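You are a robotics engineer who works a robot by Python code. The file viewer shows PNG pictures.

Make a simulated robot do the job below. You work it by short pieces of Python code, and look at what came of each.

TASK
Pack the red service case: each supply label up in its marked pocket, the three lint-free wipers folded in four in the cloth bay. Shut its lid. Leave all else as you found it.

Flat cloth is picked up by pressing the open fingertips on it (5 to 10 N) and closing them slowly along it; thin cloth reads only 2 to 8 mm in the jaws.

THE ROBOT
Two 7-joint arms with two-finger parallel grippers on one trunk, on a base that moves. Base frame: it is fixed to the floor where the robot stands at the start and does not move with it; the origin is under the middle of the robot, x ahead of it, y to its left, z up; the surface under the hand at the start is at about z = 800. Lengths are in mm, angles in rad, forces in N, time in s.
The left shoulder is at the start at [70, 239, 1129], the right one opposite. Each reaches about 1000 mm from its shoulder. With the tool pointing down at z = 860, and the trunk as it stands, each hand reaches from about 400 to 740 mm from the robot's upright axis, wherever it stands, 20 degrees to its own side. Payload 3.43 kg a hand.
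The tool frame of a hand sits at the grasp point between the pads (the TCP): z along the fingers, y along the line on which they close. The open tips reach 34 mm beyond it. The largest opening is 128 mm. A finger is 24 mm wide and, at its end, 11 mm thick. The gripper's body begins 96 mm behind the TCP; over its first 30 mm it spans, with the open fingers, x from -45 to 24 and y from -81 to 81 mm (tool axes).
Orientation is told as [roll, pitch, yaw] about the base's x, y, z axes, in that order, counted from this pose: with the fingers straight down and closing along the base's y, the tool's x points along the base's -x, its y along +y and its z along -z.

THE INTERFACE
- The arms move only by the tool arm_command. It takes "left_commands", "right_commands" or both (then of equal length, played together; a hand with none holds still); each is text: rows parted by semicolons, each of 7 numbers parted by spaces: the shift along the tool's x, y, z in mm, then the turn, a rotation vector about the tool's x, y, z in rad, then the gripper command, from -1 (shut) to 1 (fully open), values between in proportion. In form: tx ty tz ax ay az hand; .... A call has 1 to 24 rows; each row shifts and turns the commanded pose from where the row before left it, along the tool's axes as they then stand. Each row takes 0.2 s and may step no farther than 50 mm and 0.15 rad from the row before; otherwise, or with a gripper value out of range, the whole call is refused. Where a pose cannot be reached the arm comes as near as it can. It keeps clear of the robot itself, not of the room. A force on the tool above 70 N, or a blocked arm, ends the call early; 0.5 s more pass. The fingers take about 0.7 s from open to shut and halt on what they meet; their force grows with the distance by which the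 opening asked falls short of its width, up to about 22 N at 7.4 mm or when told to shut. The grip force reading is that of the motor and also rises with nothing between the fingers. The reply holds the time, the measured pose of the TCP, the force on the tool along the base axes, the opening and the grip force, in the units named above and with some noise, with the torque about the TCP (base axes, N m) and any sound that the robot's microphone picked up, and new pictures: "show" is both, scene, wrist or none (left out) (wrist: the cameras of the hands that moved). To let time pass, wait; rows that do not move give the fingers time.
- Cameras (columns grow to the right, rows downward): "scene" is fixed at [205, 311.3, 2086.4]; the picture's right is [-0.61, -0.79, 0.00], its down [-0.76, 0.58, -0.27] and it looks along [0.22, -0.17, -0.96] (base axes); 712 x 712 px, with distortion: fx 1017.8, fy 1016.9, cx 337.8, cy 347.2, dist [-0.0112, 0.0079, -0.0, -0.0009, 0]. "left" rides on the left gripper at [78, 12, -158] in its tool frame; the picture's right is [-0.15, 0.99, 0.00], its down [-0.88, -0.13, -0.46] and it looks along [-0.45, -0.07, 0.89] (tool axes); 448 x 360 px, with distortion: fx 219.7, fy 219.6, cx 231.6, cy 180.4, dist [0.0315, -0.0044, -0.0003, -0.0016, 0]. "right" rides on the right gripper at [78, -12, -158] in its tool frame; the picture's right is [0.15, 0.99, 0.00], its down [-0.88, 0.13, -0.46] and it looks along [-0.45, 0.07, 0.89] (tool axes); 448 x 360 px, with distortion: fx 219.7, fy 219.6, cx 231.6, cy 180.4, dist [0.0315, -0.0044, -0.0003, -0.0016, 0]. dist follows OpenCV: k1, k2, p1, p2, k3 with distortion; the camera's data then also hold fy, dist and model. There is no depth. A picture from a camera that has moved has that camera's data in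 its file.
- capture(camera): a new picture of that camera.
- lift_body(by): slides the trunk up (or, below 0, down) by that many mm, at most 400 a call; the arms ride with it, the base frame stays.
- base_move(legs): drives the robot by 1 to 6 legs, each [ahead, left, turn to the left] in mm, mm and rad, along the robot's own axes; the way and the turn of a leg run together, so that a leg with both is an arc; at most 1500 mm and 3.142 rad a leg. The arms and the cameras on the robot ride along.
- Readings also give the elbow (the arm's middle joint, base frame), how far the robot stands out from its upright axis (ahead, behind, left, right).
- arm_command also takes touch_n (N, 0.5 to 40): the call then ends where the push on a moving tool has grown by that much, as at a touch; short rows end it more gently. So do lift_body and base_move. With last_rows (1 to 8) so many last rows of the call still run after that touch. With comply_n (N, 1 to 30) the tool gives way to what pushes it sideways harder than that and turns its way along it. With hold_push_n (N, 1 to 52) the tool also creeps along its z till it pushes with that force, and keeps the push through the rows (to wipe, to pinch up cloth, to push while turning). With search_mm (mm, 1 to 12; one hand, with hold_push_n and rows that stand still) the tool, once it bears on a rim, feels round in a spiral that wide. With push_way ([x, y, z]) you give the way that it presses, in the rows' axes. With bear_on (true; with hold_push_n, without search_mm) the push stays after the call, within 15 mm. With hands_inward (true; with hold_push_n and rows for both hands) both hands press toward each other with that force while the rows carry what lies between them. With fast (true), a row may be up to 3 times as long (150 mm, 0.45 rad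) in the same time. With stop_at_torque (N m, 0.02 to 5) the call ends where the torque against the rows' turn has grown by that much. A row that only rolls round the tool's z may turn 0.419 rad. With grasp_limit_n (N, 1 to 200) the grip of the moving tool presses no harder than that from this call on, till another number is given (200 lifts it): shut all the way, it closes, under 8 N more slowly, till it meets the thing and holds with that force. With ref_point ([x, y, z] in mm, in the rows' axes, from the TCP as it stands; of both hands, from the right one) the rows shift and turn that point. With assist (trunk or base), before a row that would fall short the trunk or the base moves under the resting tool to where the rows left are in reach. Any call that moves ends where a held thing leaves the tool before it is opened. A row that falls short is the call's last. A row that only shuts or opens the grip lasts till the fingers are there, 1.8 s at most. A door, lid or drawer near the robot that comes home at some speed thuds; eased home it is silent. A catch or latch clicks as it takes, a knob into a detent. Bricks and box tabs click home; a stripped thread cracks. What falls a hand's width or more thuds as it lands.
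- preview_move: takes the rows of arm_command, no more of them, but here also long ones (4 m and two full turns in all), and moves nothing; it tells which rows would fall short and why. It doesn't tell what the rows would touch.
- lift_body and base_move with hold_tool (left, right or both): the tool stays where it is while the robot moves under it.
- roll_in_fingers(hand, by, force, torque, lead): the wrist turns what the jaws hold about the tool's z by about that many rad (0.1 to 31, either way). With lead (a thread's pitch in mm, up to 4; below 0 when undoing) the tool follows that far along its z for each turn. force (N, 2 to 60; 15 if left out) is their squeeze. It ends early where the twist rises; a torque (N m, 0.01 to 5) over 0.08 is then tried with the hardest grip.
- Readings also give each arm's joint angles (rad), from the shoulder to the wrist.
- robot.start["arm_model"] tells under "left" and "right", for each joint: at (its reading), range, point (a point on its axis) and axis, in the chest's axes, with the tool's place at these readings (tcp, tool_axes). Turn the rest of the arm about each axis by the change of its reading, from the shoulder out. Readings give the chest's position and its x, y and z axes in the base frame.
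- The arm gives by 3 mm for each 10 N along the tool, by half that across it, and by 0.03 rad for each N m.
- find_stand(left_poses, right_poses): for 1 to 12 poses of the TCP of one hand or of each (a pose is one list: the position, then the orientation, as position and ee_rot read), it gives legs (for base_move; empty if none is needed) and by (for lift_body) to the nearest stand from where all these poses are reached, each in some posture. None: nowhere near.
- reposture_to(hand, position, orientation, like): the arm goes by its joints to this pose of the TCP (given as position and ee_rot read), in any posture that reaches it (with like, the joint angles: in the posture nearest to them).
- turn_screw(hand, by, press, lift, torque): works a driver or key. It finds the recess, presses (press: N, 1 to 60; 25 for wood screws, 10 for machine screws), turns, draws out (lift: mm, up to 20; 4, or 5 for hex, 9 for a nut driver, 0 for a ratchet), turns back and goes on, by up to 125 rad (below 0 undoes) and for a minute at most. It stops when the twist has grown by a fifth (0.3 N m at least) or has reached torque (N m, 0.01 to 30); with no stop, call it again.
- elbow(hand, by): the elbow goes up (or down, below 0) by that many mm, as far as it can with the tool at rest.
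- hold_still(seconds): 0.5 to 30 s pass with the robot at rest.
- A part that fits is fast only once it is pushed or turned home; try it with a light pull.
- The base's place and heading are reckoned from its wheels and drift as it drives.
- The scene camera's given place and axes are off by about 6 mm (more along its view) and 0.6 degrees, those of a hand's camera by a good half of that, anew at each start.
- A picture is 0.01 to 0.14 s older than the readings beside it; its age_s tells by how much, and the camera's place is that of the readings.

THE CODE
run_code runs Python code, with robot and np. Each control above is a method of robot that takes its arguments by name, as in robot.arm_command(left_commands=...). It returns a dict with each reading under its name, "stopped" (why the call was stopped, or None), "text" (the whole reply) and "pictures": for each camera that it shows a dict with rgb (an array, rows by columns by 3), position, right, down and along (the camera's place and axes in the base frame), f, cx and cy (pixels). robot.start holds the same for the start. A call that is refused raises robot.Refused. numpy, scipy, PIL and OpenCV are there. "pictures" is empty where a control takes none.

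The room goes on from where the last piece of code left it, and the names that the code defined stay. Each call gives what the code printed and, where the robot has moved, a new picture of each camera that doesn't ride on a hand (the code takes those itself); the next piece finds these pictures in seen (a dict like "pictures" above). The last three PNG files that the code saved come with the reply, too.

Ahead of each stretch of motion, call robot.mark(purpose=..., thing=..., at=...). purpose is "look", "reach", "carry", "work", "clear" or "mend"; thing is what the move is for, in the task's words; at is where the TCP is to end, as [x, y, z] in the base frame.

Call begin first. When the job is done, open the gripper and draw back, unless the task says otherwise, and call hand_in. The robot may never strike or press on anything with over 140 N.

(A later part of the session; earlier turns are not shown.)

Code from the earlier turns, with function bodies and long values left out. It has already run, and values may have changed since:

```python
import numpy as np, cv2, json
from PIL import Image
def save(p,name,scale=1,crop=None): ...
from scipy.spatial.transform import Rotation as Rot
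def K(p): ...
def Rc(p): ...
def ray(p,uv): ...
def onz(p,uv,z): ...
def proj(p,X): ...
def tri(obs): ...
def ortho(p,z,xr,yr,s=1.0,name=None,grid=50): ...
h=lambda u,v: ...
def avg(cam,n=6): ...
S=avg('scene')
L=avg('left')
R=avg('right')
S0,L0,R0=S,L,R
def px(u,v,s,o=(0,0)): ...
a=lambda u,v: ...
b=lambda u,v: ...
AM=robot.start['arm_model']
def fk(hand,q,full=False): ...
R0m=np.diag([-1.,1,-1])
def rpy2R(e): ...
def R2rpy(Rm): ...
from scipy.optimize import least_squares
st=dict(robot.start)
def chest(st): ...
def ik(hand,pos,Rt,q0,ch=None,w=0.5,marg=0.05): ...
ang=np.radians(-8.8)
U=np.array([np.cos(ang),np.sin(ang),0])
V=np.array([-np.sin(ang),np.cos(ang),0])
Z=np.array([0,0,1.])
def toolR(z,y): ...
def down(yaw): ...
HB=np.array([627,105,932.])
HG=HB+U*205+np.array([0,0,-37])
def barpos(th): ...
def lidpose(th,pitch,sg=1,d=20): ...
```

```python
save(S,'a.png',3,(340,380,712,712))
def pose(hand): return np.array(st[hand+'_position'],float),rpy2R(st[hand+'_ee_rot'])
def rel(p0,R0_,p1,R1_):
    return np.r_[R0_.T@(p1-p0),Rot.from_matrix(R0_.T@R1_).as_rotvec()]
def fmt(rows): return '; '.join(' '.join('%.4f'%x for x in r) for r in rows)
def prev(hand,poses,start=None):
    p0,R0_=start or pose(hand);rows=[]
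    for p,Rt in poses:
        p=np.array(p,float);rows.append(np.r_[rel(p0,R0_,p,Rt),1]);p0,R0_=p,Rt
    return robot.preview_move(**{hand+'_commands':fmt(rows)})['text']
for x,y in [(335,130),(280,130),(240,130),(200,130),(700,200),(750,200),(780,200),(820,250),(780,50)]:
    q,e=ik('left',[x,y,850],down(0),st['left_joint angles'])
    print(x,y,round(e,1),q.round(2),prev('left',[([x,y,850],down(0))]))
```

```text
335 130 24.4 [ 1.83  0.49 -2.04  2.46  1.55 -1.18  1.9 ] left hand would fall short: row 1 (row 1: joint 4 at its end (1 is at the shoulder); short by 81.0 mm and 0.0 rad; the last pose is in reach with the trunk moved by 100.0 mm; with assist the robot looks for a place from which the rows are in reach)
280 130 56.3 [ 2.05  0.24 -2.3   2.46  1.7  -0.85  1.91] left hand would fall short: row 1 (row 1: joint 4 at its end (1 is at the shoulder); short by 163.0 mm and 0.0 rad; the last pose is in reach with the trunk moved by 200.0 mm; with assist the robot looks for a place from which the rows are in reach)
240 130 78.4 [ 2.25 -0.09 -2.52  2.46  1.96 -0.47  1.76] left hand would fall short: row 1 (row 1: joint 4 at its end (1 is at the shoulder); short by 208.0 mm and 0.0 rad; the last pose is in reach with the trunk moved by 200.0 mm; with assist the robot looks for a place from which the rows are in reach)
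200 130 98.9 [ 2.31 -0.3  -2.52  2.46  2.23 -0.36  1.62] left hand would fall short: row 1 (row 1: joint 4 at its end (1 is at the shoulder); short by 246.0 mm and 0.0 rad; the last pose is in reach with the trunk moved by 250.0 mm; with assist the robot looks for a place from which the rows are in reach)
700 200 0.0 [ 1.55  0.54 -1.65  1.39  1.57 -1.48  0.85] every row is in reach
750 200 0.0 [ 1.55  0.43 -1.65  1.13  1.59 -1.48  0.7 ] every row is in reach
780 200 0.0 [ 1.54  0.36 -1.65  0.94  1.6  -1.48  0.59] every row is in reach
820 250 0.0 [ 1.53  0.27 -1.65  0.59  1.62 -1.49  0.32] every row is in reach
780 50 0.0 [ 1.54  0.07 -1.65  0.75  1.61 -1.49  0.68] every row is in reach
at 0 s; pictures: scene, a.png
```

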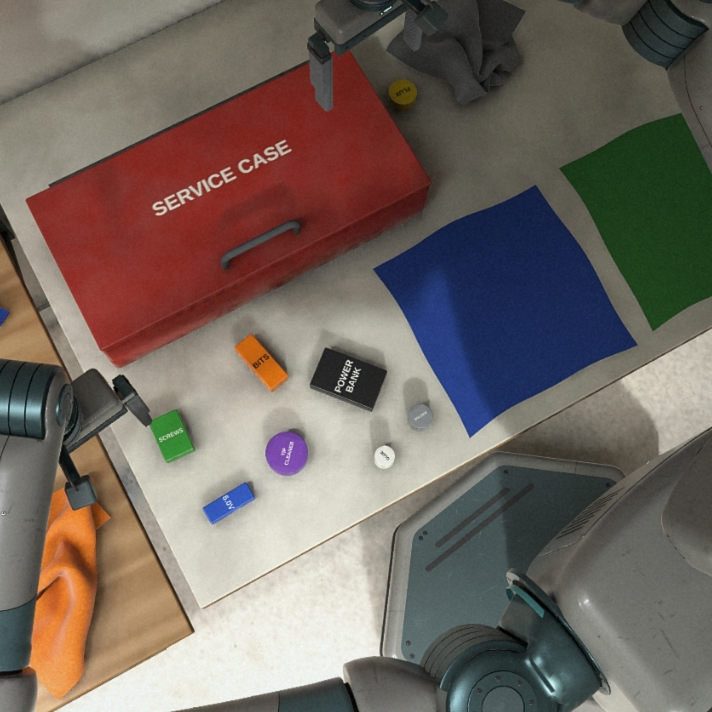

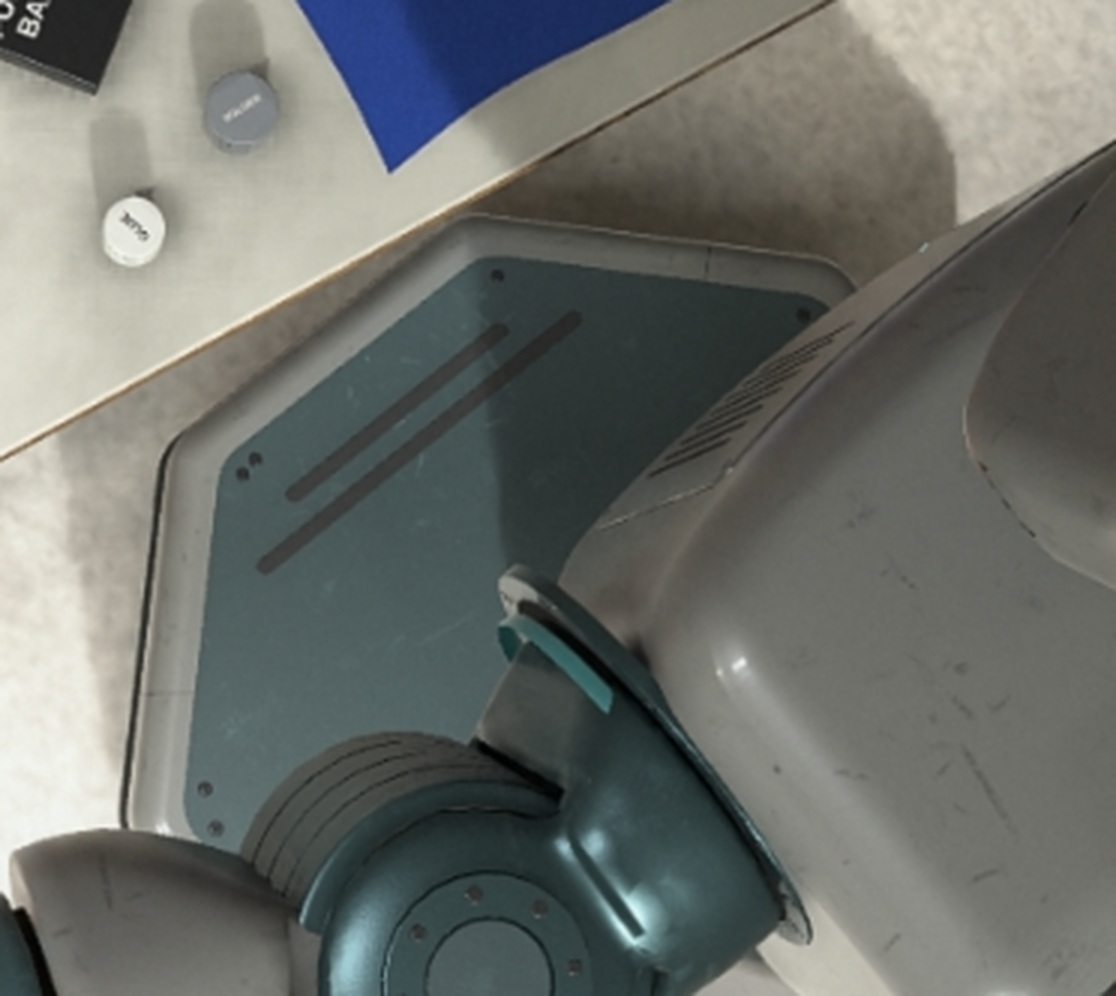

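```python
from scipy.interpolate import PchipInterpolator
from scipy.spatial.transform import RotationSpline, Slerp
def chest_at(x,y,hd,z): return np.array([x,y,z])+Rot.from_euler('z',hd).apply([9.5,1.2,0]),Rot.from_euler('z',hd).as_matrix()
ch=chest_at(75,-5,ang,1128+240)
for sg in (1,-1):
    q=np.array(st['left_joint angles'])
    for th in (0,20,40,60,80,90,100,110):
        pi_=max(35+0.41*th,th-24)
        p,Rt=lidpose(np.radians(th),np.radians(pi_),sg,14)
        q,e=ik('left',p,Rt,q,ch); print(sg,th,round(e,1),q.round(2),(ch[0]+ch[1]@fk('left',q,True)[2][3]).round())
for hand,pts in (('left',[(335,130),(350,60),(410,324),(415,230),(850,280),(820,100)]),('right',[(335,130),(350,60),(726,-208),(800,0),(800,150)])):
    for x,y in pts:
        q,e=ik(hand,[x,y,850],down(ang),st[hand+'_joint angles'],ch,marg=.1); print(hand,x,y,round(e,1),q.round(2))

GR={'left':128.,'right':128.}
def upd(r):
    global last
    last=r
    for k,v in r.items():
        if k not in('pictures','text'): st[k]=v
    return r
def show(hs=('left','right')):
    for hd in hs: print(hd,st[hd+'_position'],st[hd+'_ee_rot'],'F',st[hd+'_ft_force'],'T',st[hd+'_torque'],'gap',st[hd+'_finger_gap'],'gf',st[hd+'_grip_force'],'q',st[hd+'_joint angles'],'el',st[hd+'_elbow'])
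    print('t',st['time_s'],'stopped',st['stopped'],[l for l in last['text'].split('\n') if any(w in l.lower() for w in('sound','heard','short','click','thud'))])
def dense(hand,wps,start=None,n=400):
    p0,Rs=start or pose(hand)
    Ps=[p0];Rs=[Rs];G=[GR[hand]]
    for w in wps:
        Ps.append(np.array(w[0],float));Rs.append(Rs[-1] if len(w)<2 or w[1] is None else w[1]);G.append(G[-1] if len(w)<3 or w[2] is None else w[2])
    Ps=np.array(Ps);RR=Rot.from_matrix(np.array(Rs))
    d=[max(np.linalg.norm(Ps[i+1]-Ps[i]),330*(RR[i].inv()*RR[i+1]).magnitude(),1.) for i in range(len(Ps)-1)]
    t=np.r_[0,np.cumsum(d)];tt=np.linspace(0,t[-1],n)
    PP=PchipInterpolator(t,Ps)(tt);Rd=Slerp(t,RR)(np.clip(tt,0,t[-1]));Gd=np.interp(tt,t,G)
    c=np.maximum(np.linalg.norm(np.diff(PP,axis=0),axis=1),330*(Rd[:-1].inv()*Rd[1:]).magnitude())+1e-6
    return np.r_[0,np.cumsum(c)],PP,Rd,Gd
def prof(n,ease):
    w=np.ones(n)
    if n>=3:
        if ease[0]: w[0]=.5
        if ease[1]: w[-1]=.35;w[-2]=min(w[-2],.75)
    return np.cumsum(w)/w.sum()
def torows(hand,poses,start=None):
    p0,R0_=start or pose(hand);rows=[]
    for p,Rt,g in poses:
        rows.append(np.r_[rel(p0,R0_,p,Rt),np.clip(g/64-1,-1,1)]);p0,R0_=p,Rt
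    return rows
def plan(left=None,right=None,step=46,ease=(1,1),nmin=1):
    D={hd:dense(hd,w) for hd,w in(('left',left),('right',right)) if w}
    Lm=max(d[0][-1] for d in D.values());n=nmin
    while np.diff(np.r_[0,prof(n,ease)]).max()*Lm>step: n+=1
    out={}
    for hd,(c,PP,Rd,Gd) in D.items():
        s=np.clip(prof(n,ease)*c[-1],0,c[-1]);sl=Slerp(c,Rd)(s).as_matrix()
        out[hd]=[(np.array([np.interp(x,c,PP[:,k]) for k in range(3)]),sl[i],np.interp(x,c,Gd)) for i,x in enumerate(s)]
    return out
def check(pl):
    rows={hd:torows(hd,ps) for hd,ps in pl.items()};n=len(list(rows.values())[0])
    k=int(np.ceil(n/24)); rows={hd:torows(hd,(ps[::-1][::k])[::-1]) for hd,ps in pl.items()}
    return n,robot.preview_move(**{hd+'_commands':fmt(r) for hd,r in rows.items()})['text']
def run(pl,hold=0,**kw):
    rows={hd:torows(hd,ps+[ps[-1]]*hold) for hd,ps in pl.items()};n=len(list(rows.values())[0])
    k=int(np.ceil(n/24));m=int(np.ceil(n/k))
    for i in range(0,n,m):
        r=upd(robot.arm_command(**{hd+'_commands':fmt(rr[i:i+m]) for hd,rr in rows.items()},**kw))
        for hd,rr in rows.items(): GR[hd]=(rr[i:i+m][-1][6]+1)*64
        if r['stopped']: print('STOP',r['stopped']);break
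    return r
def go(left=None,right=None,step=46,ease=(1,1),hold=0,nmin=1,**kw):
    pl=plan(left,right,step,ease,nmin);n,t=check(pl)
    if 'every row is in reach' not in t: raise RuntimeError(t)
    return run(pl,hold,**kw)
def grip(hand,gap,n=1,**kw):
    GR[hand]=gap
    return upd(robot.arm_command(**{hand+'_commands':fmt([[0,0,0,0,0,0,gap/64-1]]*n)},**kw))
def mark(purpose,thing,at): robot.mark(purpose=purpose,thing=thing,at=[float(x) for x in at])
```

```text
1 0 0.0 [ 1.18  0.69 -2.18  2.28 -0.18 -1.58  0.46] [ 535.  421. 1220.]
1 20 0.0 [ 1.39  0.74 -2.08  2.37  0.2  -1.48  0.36] [ 550.  434. 1294.]
1 40 0.0 [ 1.58  0.75 -1.97  2.27  0.61 -1.32  0.18] [ 556.  438. 1360.]
1 60 0.0 [ 1.67  0.72 -1.89  2.02  0.99 -1.21 -0.1 ] [ 564.  422. 1395.]
1 80 0.0 [ 1.67  0.61 -1.82  1.66  1.28 -1.19 -0.44] [ 582.  382. 1399.]
1 90 0.0 [ 1.64  0.54 -1.79  1.44  1.4  -1.21 -0.61] [ 594.  351. 1392.]
1 100 0.0 [ 1.61  0.44 -1.76  1.18  1.5  -1.25 -0.8 ] [ 605.  310. 1379.]
1 110 0.0 [ 1.54  0.21 -1.69  0.62  1.63 -1.41 -1.16] [ 615.  211. 1354.]
-1 0 0.0 [ 0.45  0.77 -1.25  2.28 -0.28 -1.42  2.95] [ 378.  471. 1079.]
-1 20 0.0 [ 0.64  0.76 -1.15  2.37  0.12 -1.59  2.84] [ 433.  460. 1113.]
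-1 40 0.0 [ 0.83  0.71 -1.03  2.27  0.49 -1.69  2.75] [ 487.  436. 1152.]
-1 60 0.0 [ 0.98  0.63 -0.95  2.02  0.74 -1.73  2.61] [ 529.  402. 1186.]
-1 80 0.0 [ 1.11  0.52 -0.94  1.66  0.87 -1.72  2.42] [ 564.  353. 1216.]
-1 90 0.0 [ 1.17  0.45 -0.94  1.44  0.9  -1.7   2.31] [ 579.  323. 1232.]
-1 100 0.0 [ 1.22  0.36 -0.96  1.18  0.92 -1.67  2.19] [ 593.  286. 1249.]
-1 110 0.0 [ 1.35  0.16 -0.97  0.62  0.96 -1.64  1.92] [ 608.  198. 1297.]
left 335 130 9.9 [ 0.87  0.7  -1.98  2.41  0.6  -1.49  1.88]
left 350 60 0.0 [ 0.76  0.55 -1.78  2.35  0.64 -1.64  1.84]
left 410 324 0.0 [ 0.95  1.29 -1.95  2.32  0.69 -1.06  1.31]
left 415 230 0.0 [ 0.88  1.05 -1.83  2.35  0.69 -1.27  1.49]
left 850 280 0.0 [ 1.2   0.59 -1.69  0.85  1.55 -1.13  0.28]
left 820 100 0.0 [ 1.22  0.4  -1.73  0.99  1.45 -1.16  0.64]
right 335 130 0.0 [ 0.75 -0.15 -1.78  1.82 -2.36  1.72 -1.14]
right 350 60 0.0 [ 0.78  0.01 -1.76  1.97 -2.37  1.72 -1.17]
right 726 -208 0.0 [ 1.12  0.3  -1.56  1.16 -1.92  1.29 -2.23]
right 800 0 14.6 [ 1.14 -0.3  -1.57  0.37 -1.85  1.19 -2.42]
right 800 150 72.3 [ 1.1  -0.3  -1.57  0.66 -1.99  1.06 -2.11]
at 0 s; pictures: none, as the robot has not moved
```

```python
p_pre,R_pre=lidpose(0,np.radians(35),1,14+95)
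mark('reach','lid handle of the service case',p_pre)
upd(robot.lift_body(by=240));show()
upd(robot.base_move(legs=[[80,0,float(ang)]]));show()
print(last['text'])
L1=avg('left',4);R1=avg('right',4)
save(L1,'l.png',2);save(R1,'r.png',2)
```

```text
left [526.2, 414.7, 1220.2] [-0.002, 0.002, 0.0] F [0.5, 0.4, -0.8] T [-0.07, 0.08, -0.01] gap 128.0 gf 0.2 q [1.768, 1.18, -1.574, 1.946, 1.707, -1.709, 0.775] el [260.0, 623.0, 1408.0]
right [710.9, -129.2, 1235.8] [-0.005, 0.005, -0.002] F [0.4, -0.1, -0.1] T [-0.01, 0.06, 0.01] gap 128.0 gf 0.1 q [1.627, 0.382, -1.37, 1.288, -1.583, 1.799, -2.229] el [479.0, -369.0, 1400.0]
t 3.6 stopped None []
left [661.8, 321.6, 1221.6] [-0.002, 0.0, -0.157] F [0.2, -0.2, -0.4] T [0.05, 0.03, -0.02] gap 128.0 gf 0.1 q [1.77, 1.182, -1.573, 1.946, 1.707, -1.709, 0.773] el [433.1, 568.0, 1408.0]
right [759.6, -245.0, 1238.0] [-0.004, 0.002, -0.159] F [0.2, -0.2, 0.1] T [0.02, 0.03, 0.0] gap 128.0 gf 0.2 q [1.628, 0.382, -1.37, 1.29, -1.583, 1.801, -2.229] el [494.0, -446.0, 1400.0]
t 5.6 stopped None []
time_s: 5.6
left_position: [661.8, 321.6, 1221.6]
left_ee_rot: [-0.002, 0.0, -0.157]
left_ft_force: [0.2, -0.2, -0.4]
left_torque: [0.05, 0.03, -0.02]
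left_finger_gap: 128.0
left_grip_force: 0.1
left_joint angles: [1.77, 1.182, -1.573, 1.946, 1.707, -1.709, 0.773]
left_elbow: [433.1, 568.0, 1408.0]
right_position: [759.6, -245.0, 1238.0]
right_ee_rot: [-0.004, 0.002, -0.159]
right_ft_force: [0.2, -0.2, 0.1]
right_torque: [0.02, 0.03, 0.0]
right_finger_gap: 128.0
right_grip_force: 0.2
right_joint angles: [1.628, 0.382, -1.37, 1.29, -1.583, 1.801, -2.229]
right_elbow: [494.0, -446.0, 1400.0]
trunk travel left (down, up): [-850.0, 90.0]
robot x, y, heading: [78.9, -6.8, -0.153]
stands out: [760.0, 300.0, 700.0, 450.0]
chest position: [84.0, -5.6, 1370.0]
chest axes: [[0.9877, -0.1561, -0.0031], [0.1561, 0.9877, -0.0014], [0.0033, 0.0009, 1.0]]
at 6 s; pictures: scene, l.png, r.png
```

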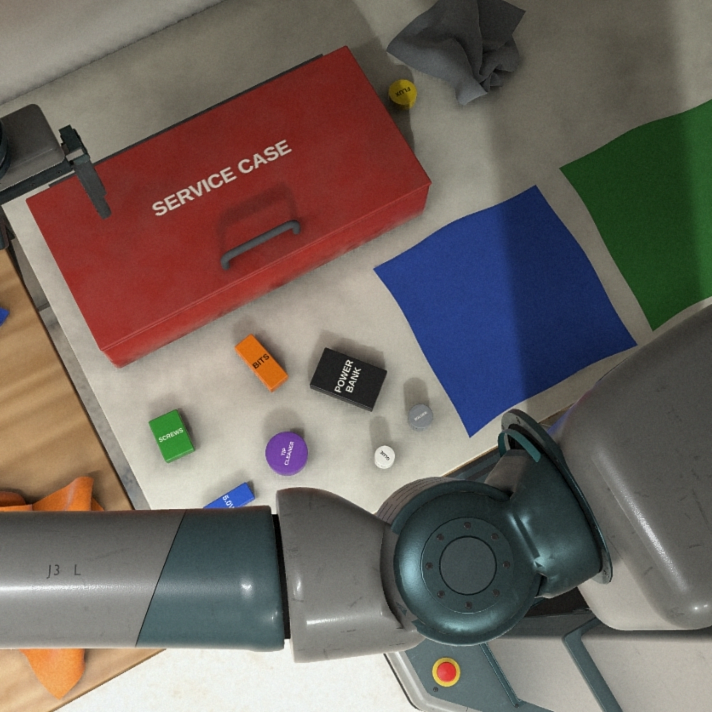

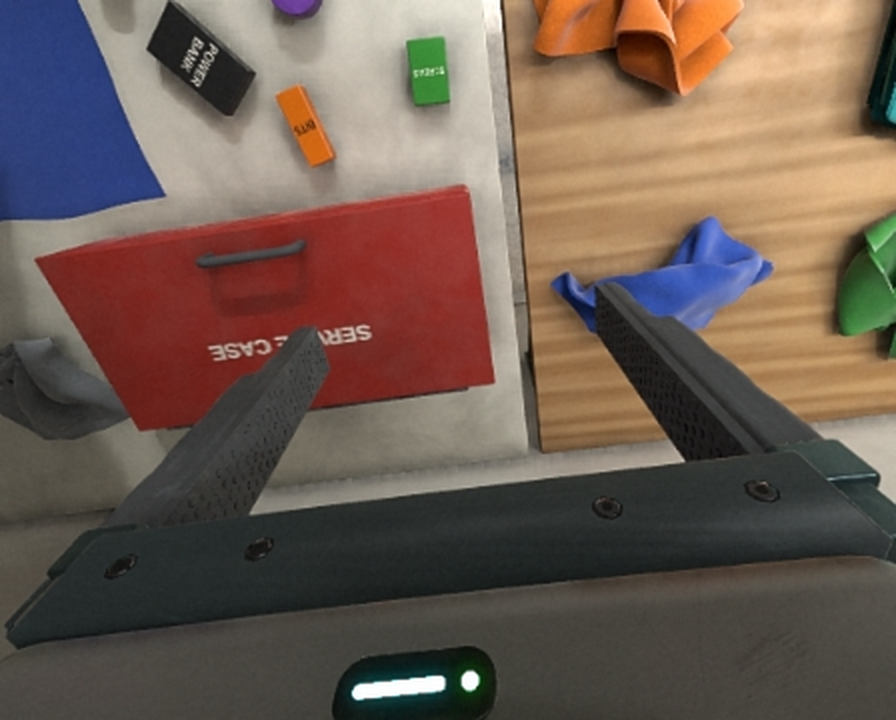

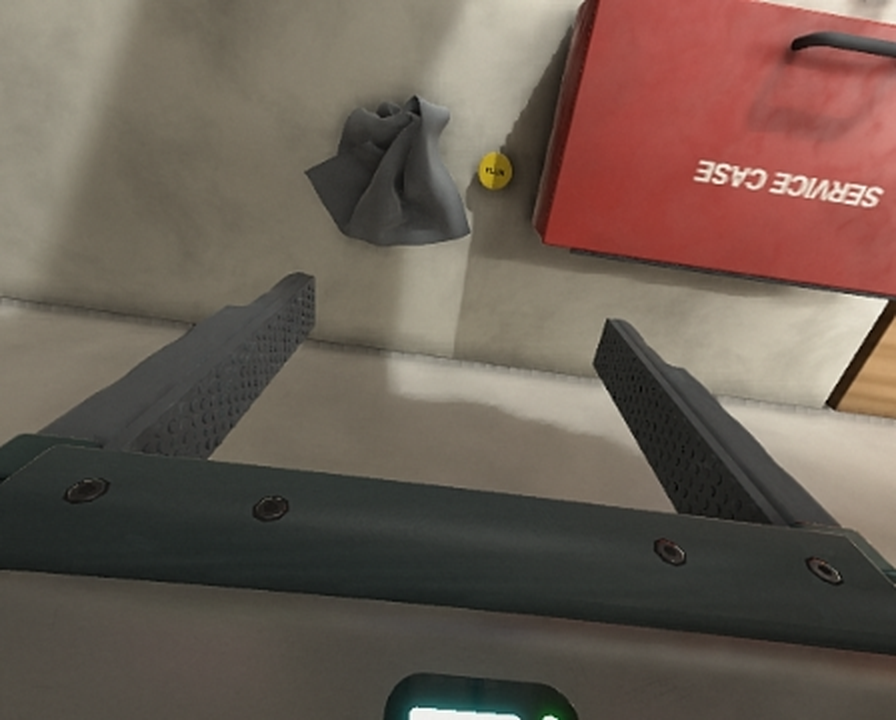

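```python
S1=seen['scene']
go(left=[(p_pre,R_pre,36)]);show(['left'])
L2=avg('left',4);save(L2,'l.png',3)
print(proj(L2,[HB,HB+50*V,HB-50*V])*3)
```

```text
Traceback (most recent call last):
  File "code9", line 3, in <module>
    go(left=[(p_pre,R_pre,36)]);show(['left'])
    ~~^^^^^^^^^^^^^^^^^^^^^^^^^
  File "code7", line 71, in go
    if 'every row is in reach' not in t: raise RuntimeError(t)
                                         ^^^^^^^^^^^^^^^^^^^^^
RuntimeError: left hand would fall short: row 8, 9, 10, 11, 12, 13, 14, 15 (row 8: joint 4 at its end (1 is at the shoulder); short by 20.0 mm and 0.105 rad; the last pose is in reach with the trunk moved by 50.0 mm; with assist the robot looks for a place from which the rows are in reach)
at 6 s; pictures: scene
```

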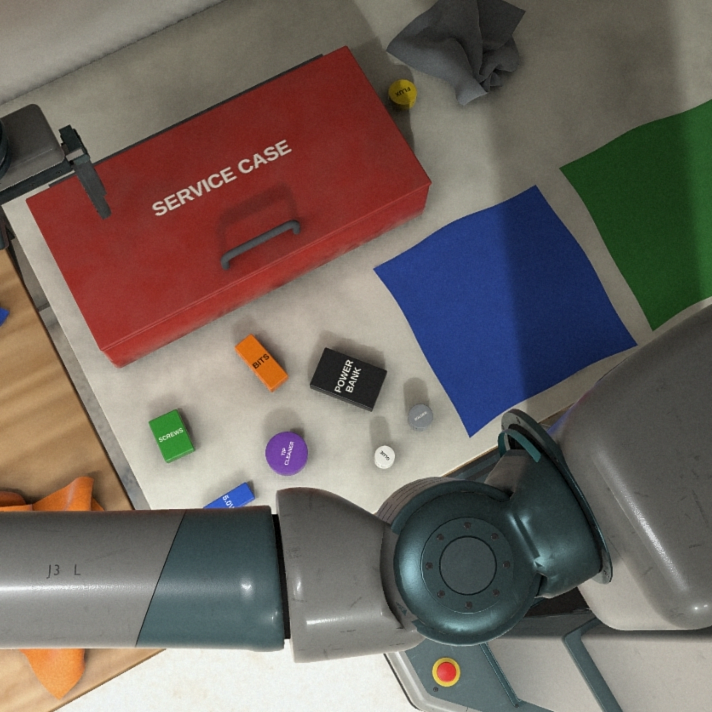

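```python
for p0_ in (40,45,50,55):
  for back in (55,70):
    p_pre,R_pre=lidpose(0,np.radians(p0_),1,14+back)
    mid=(np.array([640,190,1080.]),Slerp([0,1],Rot.from_matrix([pose('left')[1],R_pre]))(.55).as_matrix())
    arc=[lidpose(np.radians(th),np.radians(max(p0_+(76-p0_)/100*th,th-24)),1,14) for th in range(0,111,10)]
    q,e=ik('left',p_pre,R_pre,st['left_joint angles'])
    print(p0_,back,q.round(2),prev('left',[mid,(p_pre,R_pre)]+arc)[:200])
```

```text
40 55 [ 1.28  0.68 -2.25  2.45 -0.05 -1.68  0.51] every row is in reach
40 70 [ 1.33  0.63 -2.33  2.46 -0.04 -1.72  0.59] every row is in reach
45 55 [ 1.31  0.72 -2.17  2.46  0.09 -1.61  0.45] every row is in reach
45 70 [ 1.41  0.64 -2.31  2.46  0.13 -1.62  0.58] every row is in reach
50 55 [ 1.33  0.74 -2.1   2.45  0.24 -1.54  0.39] every row is in reach
50 70 [ 1.46  0.67 -2.25  2.46  0.28 -1.52  0.52] every row is in reach
55 55 [ 1.36  0.76 -2.04  2.43  0.39 -1.48  0.33] every row is in reach
55 70 [ 1.4   0.75 -2.07  2.46  0.41 -1.49  0.36] every row is in reach
at 6 s; pictures: scene
```

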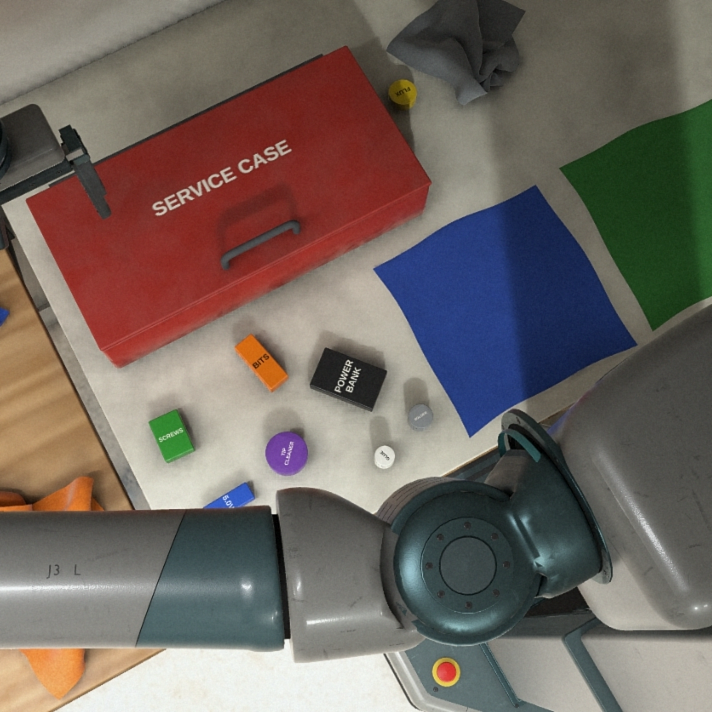

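```python
p_pre,R_pre=lidpose(0,np.radians(45),1,14+52)
sl=lambda Ra,Rb,t:Slerp([0,1],Rot.from_matrix([Ra,Rb]))(t).as_matrix()
mid=(np.array([625,165,1050.]),sl(pose('left')[1],R_pre,.65),60)
mark('reach','lid handle of the service case',p_pre)
go(left=[mid,(p_pre,R_pre,34)]);show(['left'])
L2=avg('left',4);save(L2,'l.png',3)
print(proj(L2,[HB,HB+50*V,HB-50*V])*3)
```

```text
left [580.9, 111.0, 979.4] [0.785, 0.002, -1.73] F [0.3, 1.5, -0.5] T [-0.19, -0.03, -0.25] gap 33.2 gf 0.2 q [1.304, 0.716, -2.171, 2.468, 0.082, -1.618, 0.443] el [547.0, 426.0, 1261.0]
t 9.9 stopped None []
[[692.04402542 448.49792324]
 [668.22161492 301.54482883]
 [711.51068012 568.88167026]]
at 10 s; pictures: scene, l.png
```

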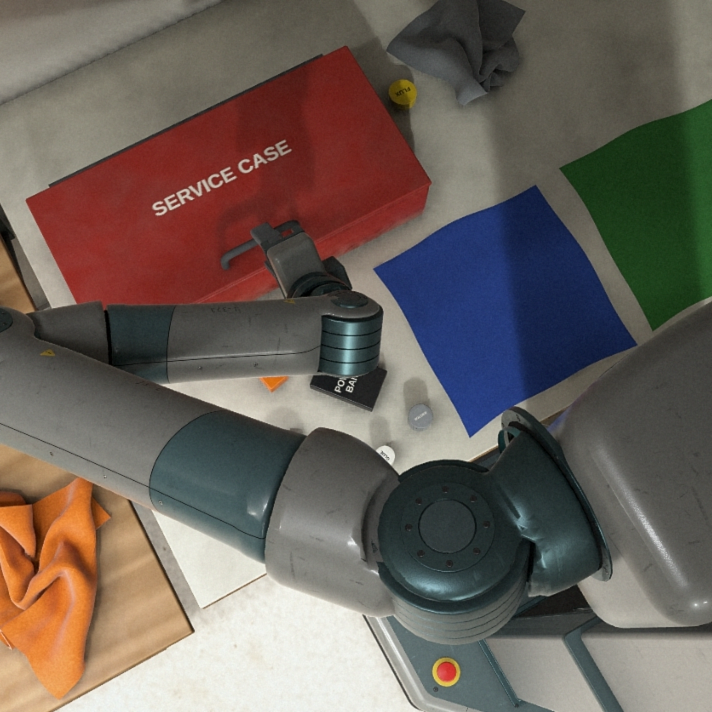

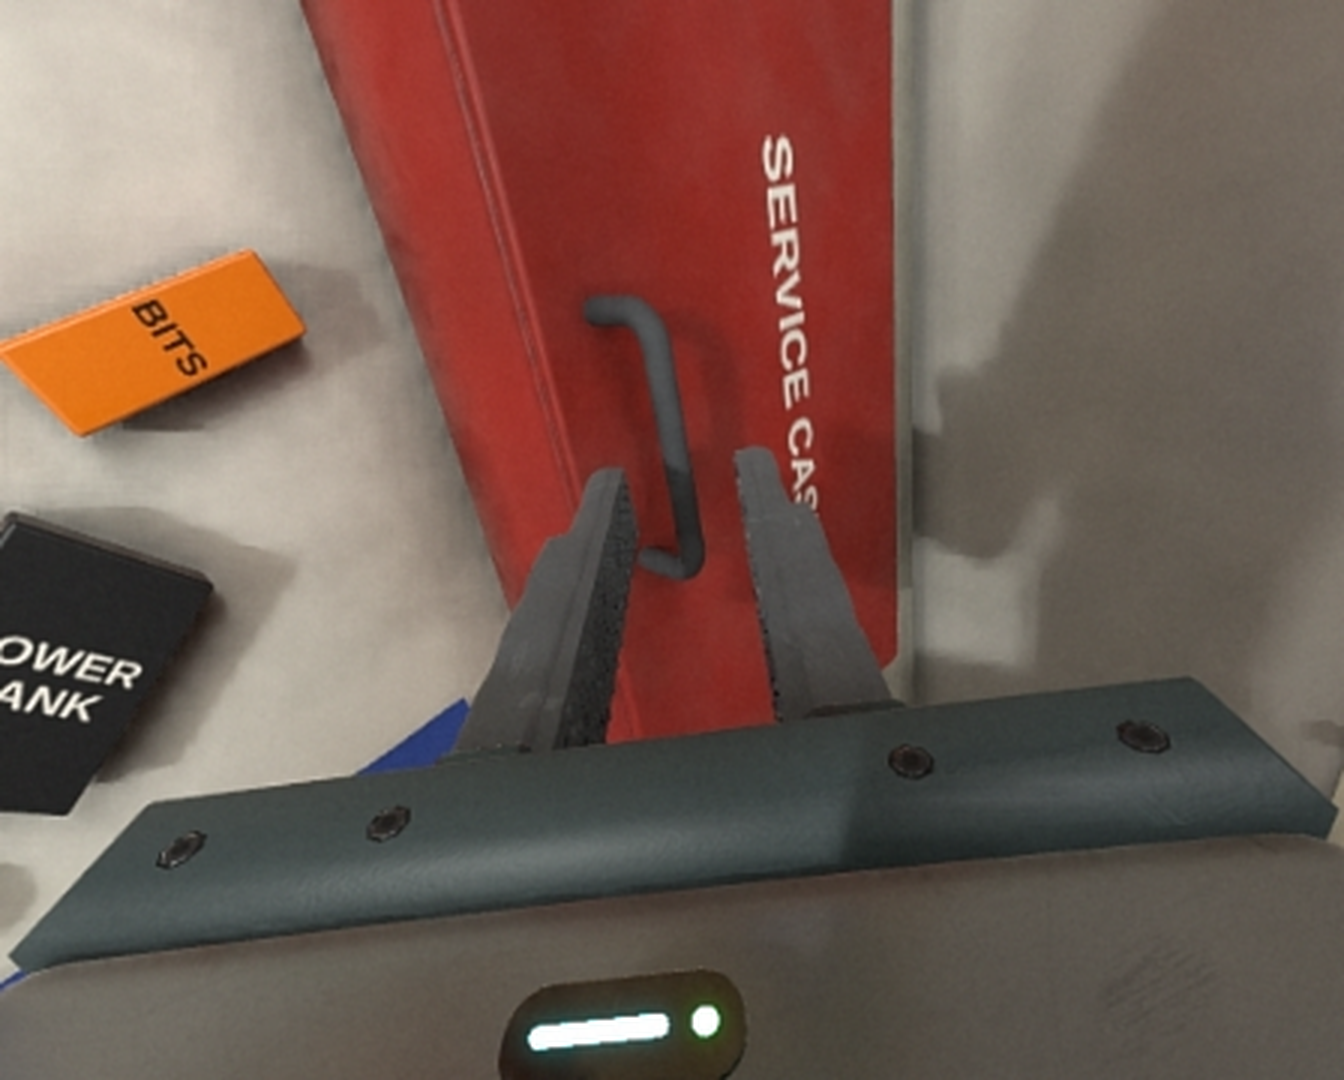

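```python
t3=lambda u,v:px(u,v,3);t2=lambda u,v:px(u,v,2)
save(L1,'a.png',5,(0,0,270,230));save(R1,'b.png',5,(220,0,448,170))
print('Lbase',tri([(L2,t3(596,310)),(L1,t2(302,244)),(L0,b(283,395))]))
print('Rbase',tri([(L2,t3(647,557)),(R1,t2(797,45)),(R0,h(853,157))]))
def planeV(p,uv):
    o,d=ray(p,uv);n=np.cross(d,V);n/=np.linalg.norm(n);return n,n@o
ob=[(L2,t3(676,440)),(L1,t2(252,256.5)),(L0,b(60,479)),(S0,a(780,633)),(R1,t2(870,44))]
A=np.array([planeV(*o)[0] for o in ob]);bb=np.array([planeV(*o)[1] for o in ob])
sol=np.linalg.lstsq(np.c_[A@U,A@Z],bb,rcond=None)[0];print(sol,np.c_[A@U,A@Z]@sol-bb,HB@U,HB@V)
```

```text
Lbase (array([633.7, 151.8, 902.1]), [np.float64(5.7), np.float64(3.0), np.float64(3.8)])
Rbase (array([614.3,  57.6, 900.7]), [np.float64(1.8), np.float64(0.6), np.float64(1.2)])
[601.37581018 934.87947622] [ 5.6040743  -2.66387924 -1.62131559 -3.5714063   2.85142296] 603.5556823571645 199.68609940197993
at 10 s; pictures: a.png, b.png
```

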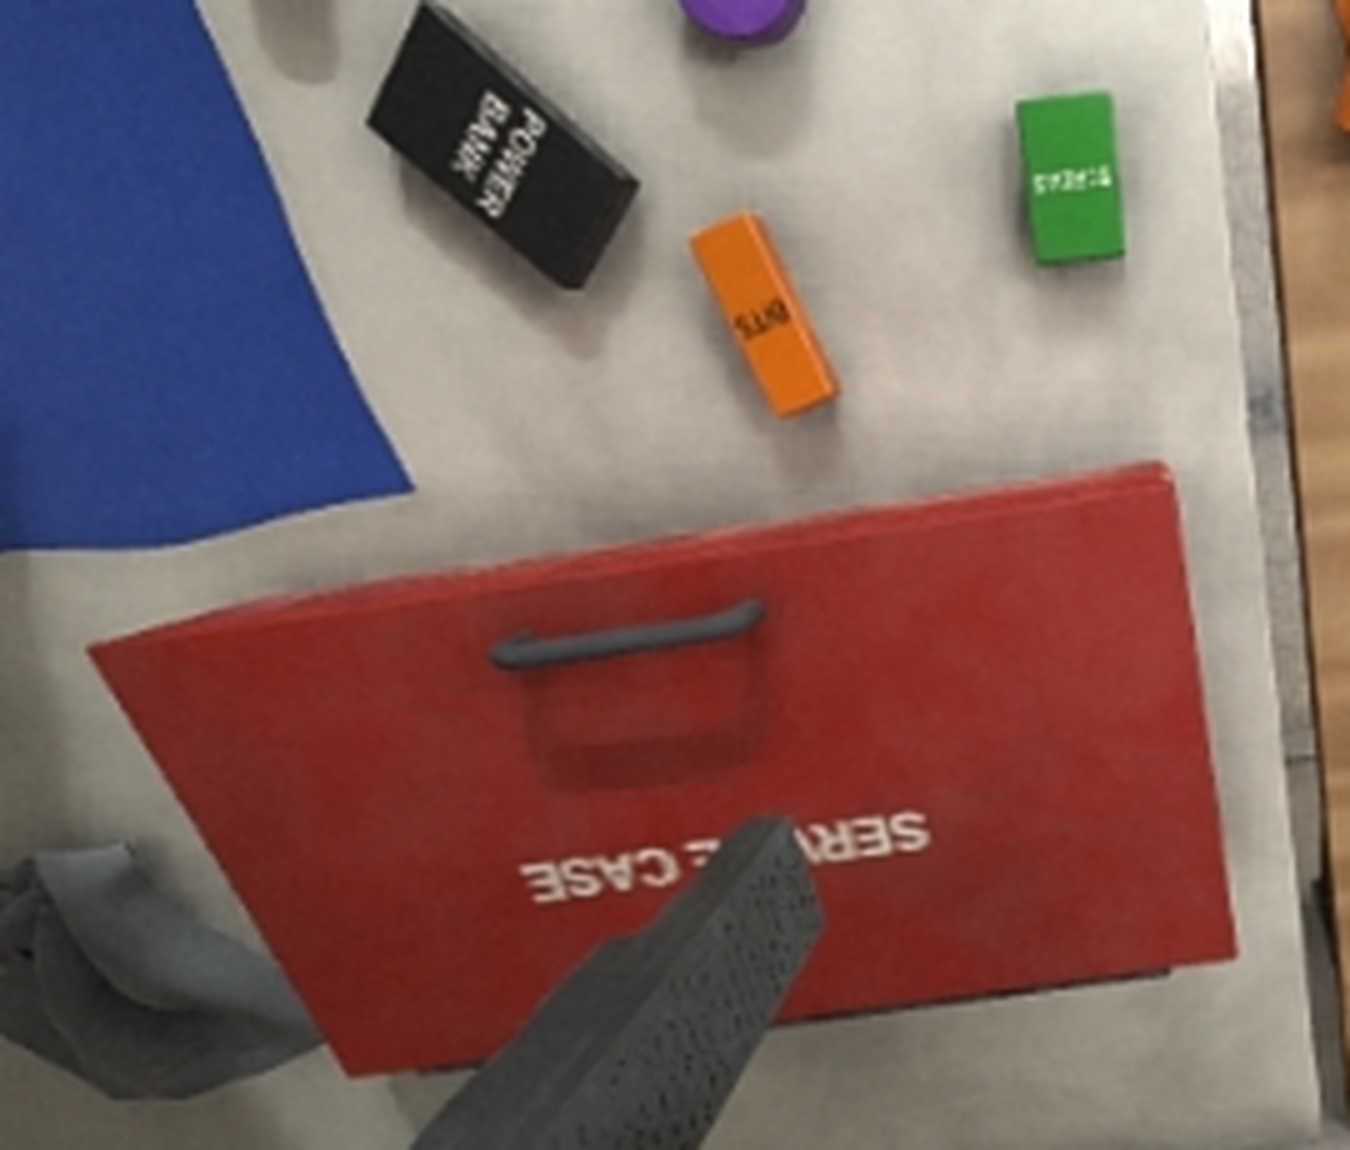

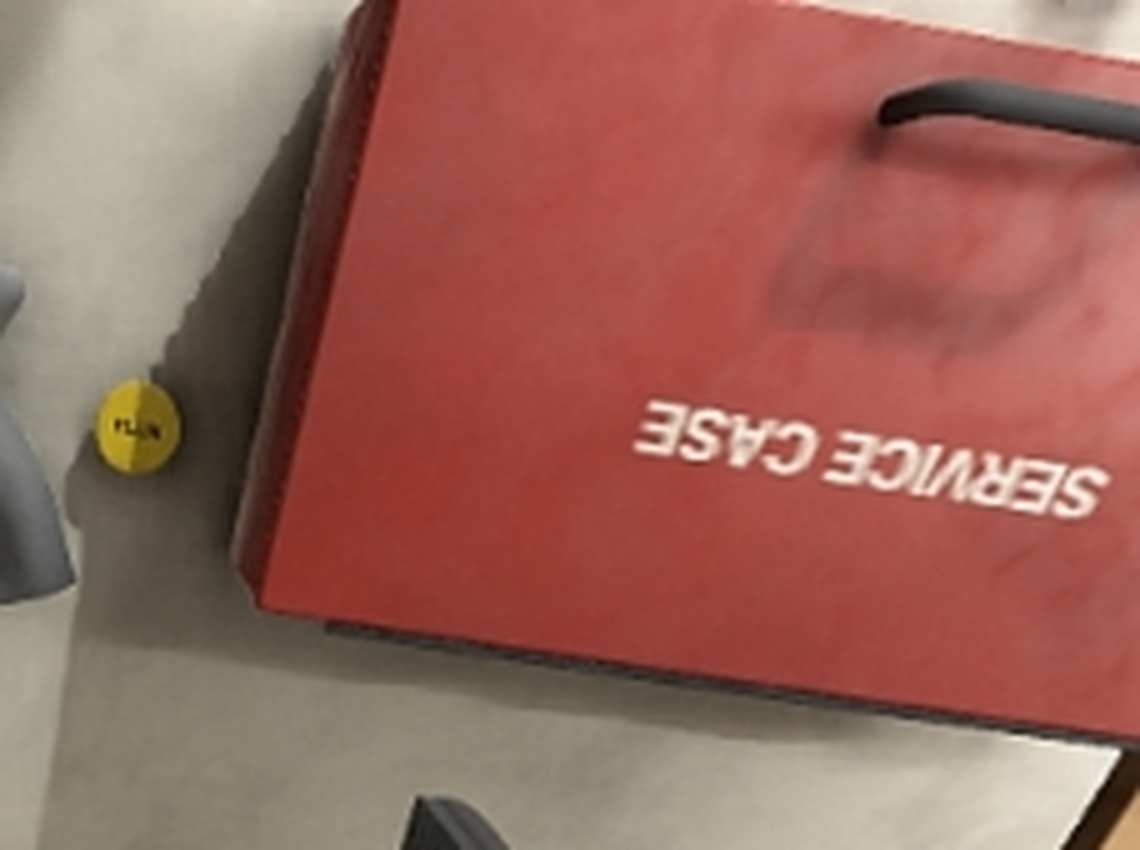

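```python
def toolcam(hand):
    s=1 if hand=='left' else -1
    p=dict(L0 if hand=='left' else R0)
    pos=np.array(robot.start[hand+'_position']);Rt=rpy2R(robot.start[hand+'_ee_rot'])
    p['position']=Rt.T@(p['position']-pos)
    for k in('right','down','along'): p[k]=Rt.T@p[k]
    return p
TC={hd:toolcam(hd) for hd in('left','right')}
print({k:TC['left'][k].round(3) for k in('position','right','down','along')})
def draw(p,pts,s,crop=None,name=None,col=(0,255,0),img=None):
    im=Image.fromarray(p['rgb'] if img is None else img);o=(0,0)
    if crop: im=im.crop(crop);o=crop[:2]
    im=np.array(im.resize((int(im.width*s),int(im.height*s)),Image.BICUBIC))
    if len(pts):
      for uv in proj(p,pts): cv2.circle(im,(int(round((uv[0]-o[0]+.5)*s-.5)),int(round((uv[1]-o[1]+.5)*s-.5))),2,col,-1)
    if name: Image.fromarray(im).save(name)
    return im
def tips(g): return [[x,s*(g/2+t),34] for x in(-12,12) for s in(-1,1) for t in(0,11)]
A1=draw(TC['left'],tips(128),7,(135,125,335,205),img=L0['rgb'])
A2=draw(TC['right'],tips(128),7,(135,125,335,205),img=R1['rgb'])
A3=draw(TC['left'],tips(33.5),7,(135,125,335,205),img=L2['rgb'])
Image.fromarray(np.vstack([A1,A2,A3])).save('a.png')
```

```text
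{'position': array([  77.316,   12.2  , -158.146]), 'right': array([-0.147,  0.989,  0.001]), 'down': array([-0.88 , -0.13 , -0.457]), 'along': array([-0.452, -0.068,  0.89 ])}
at 10 s; pictures: a.png
```

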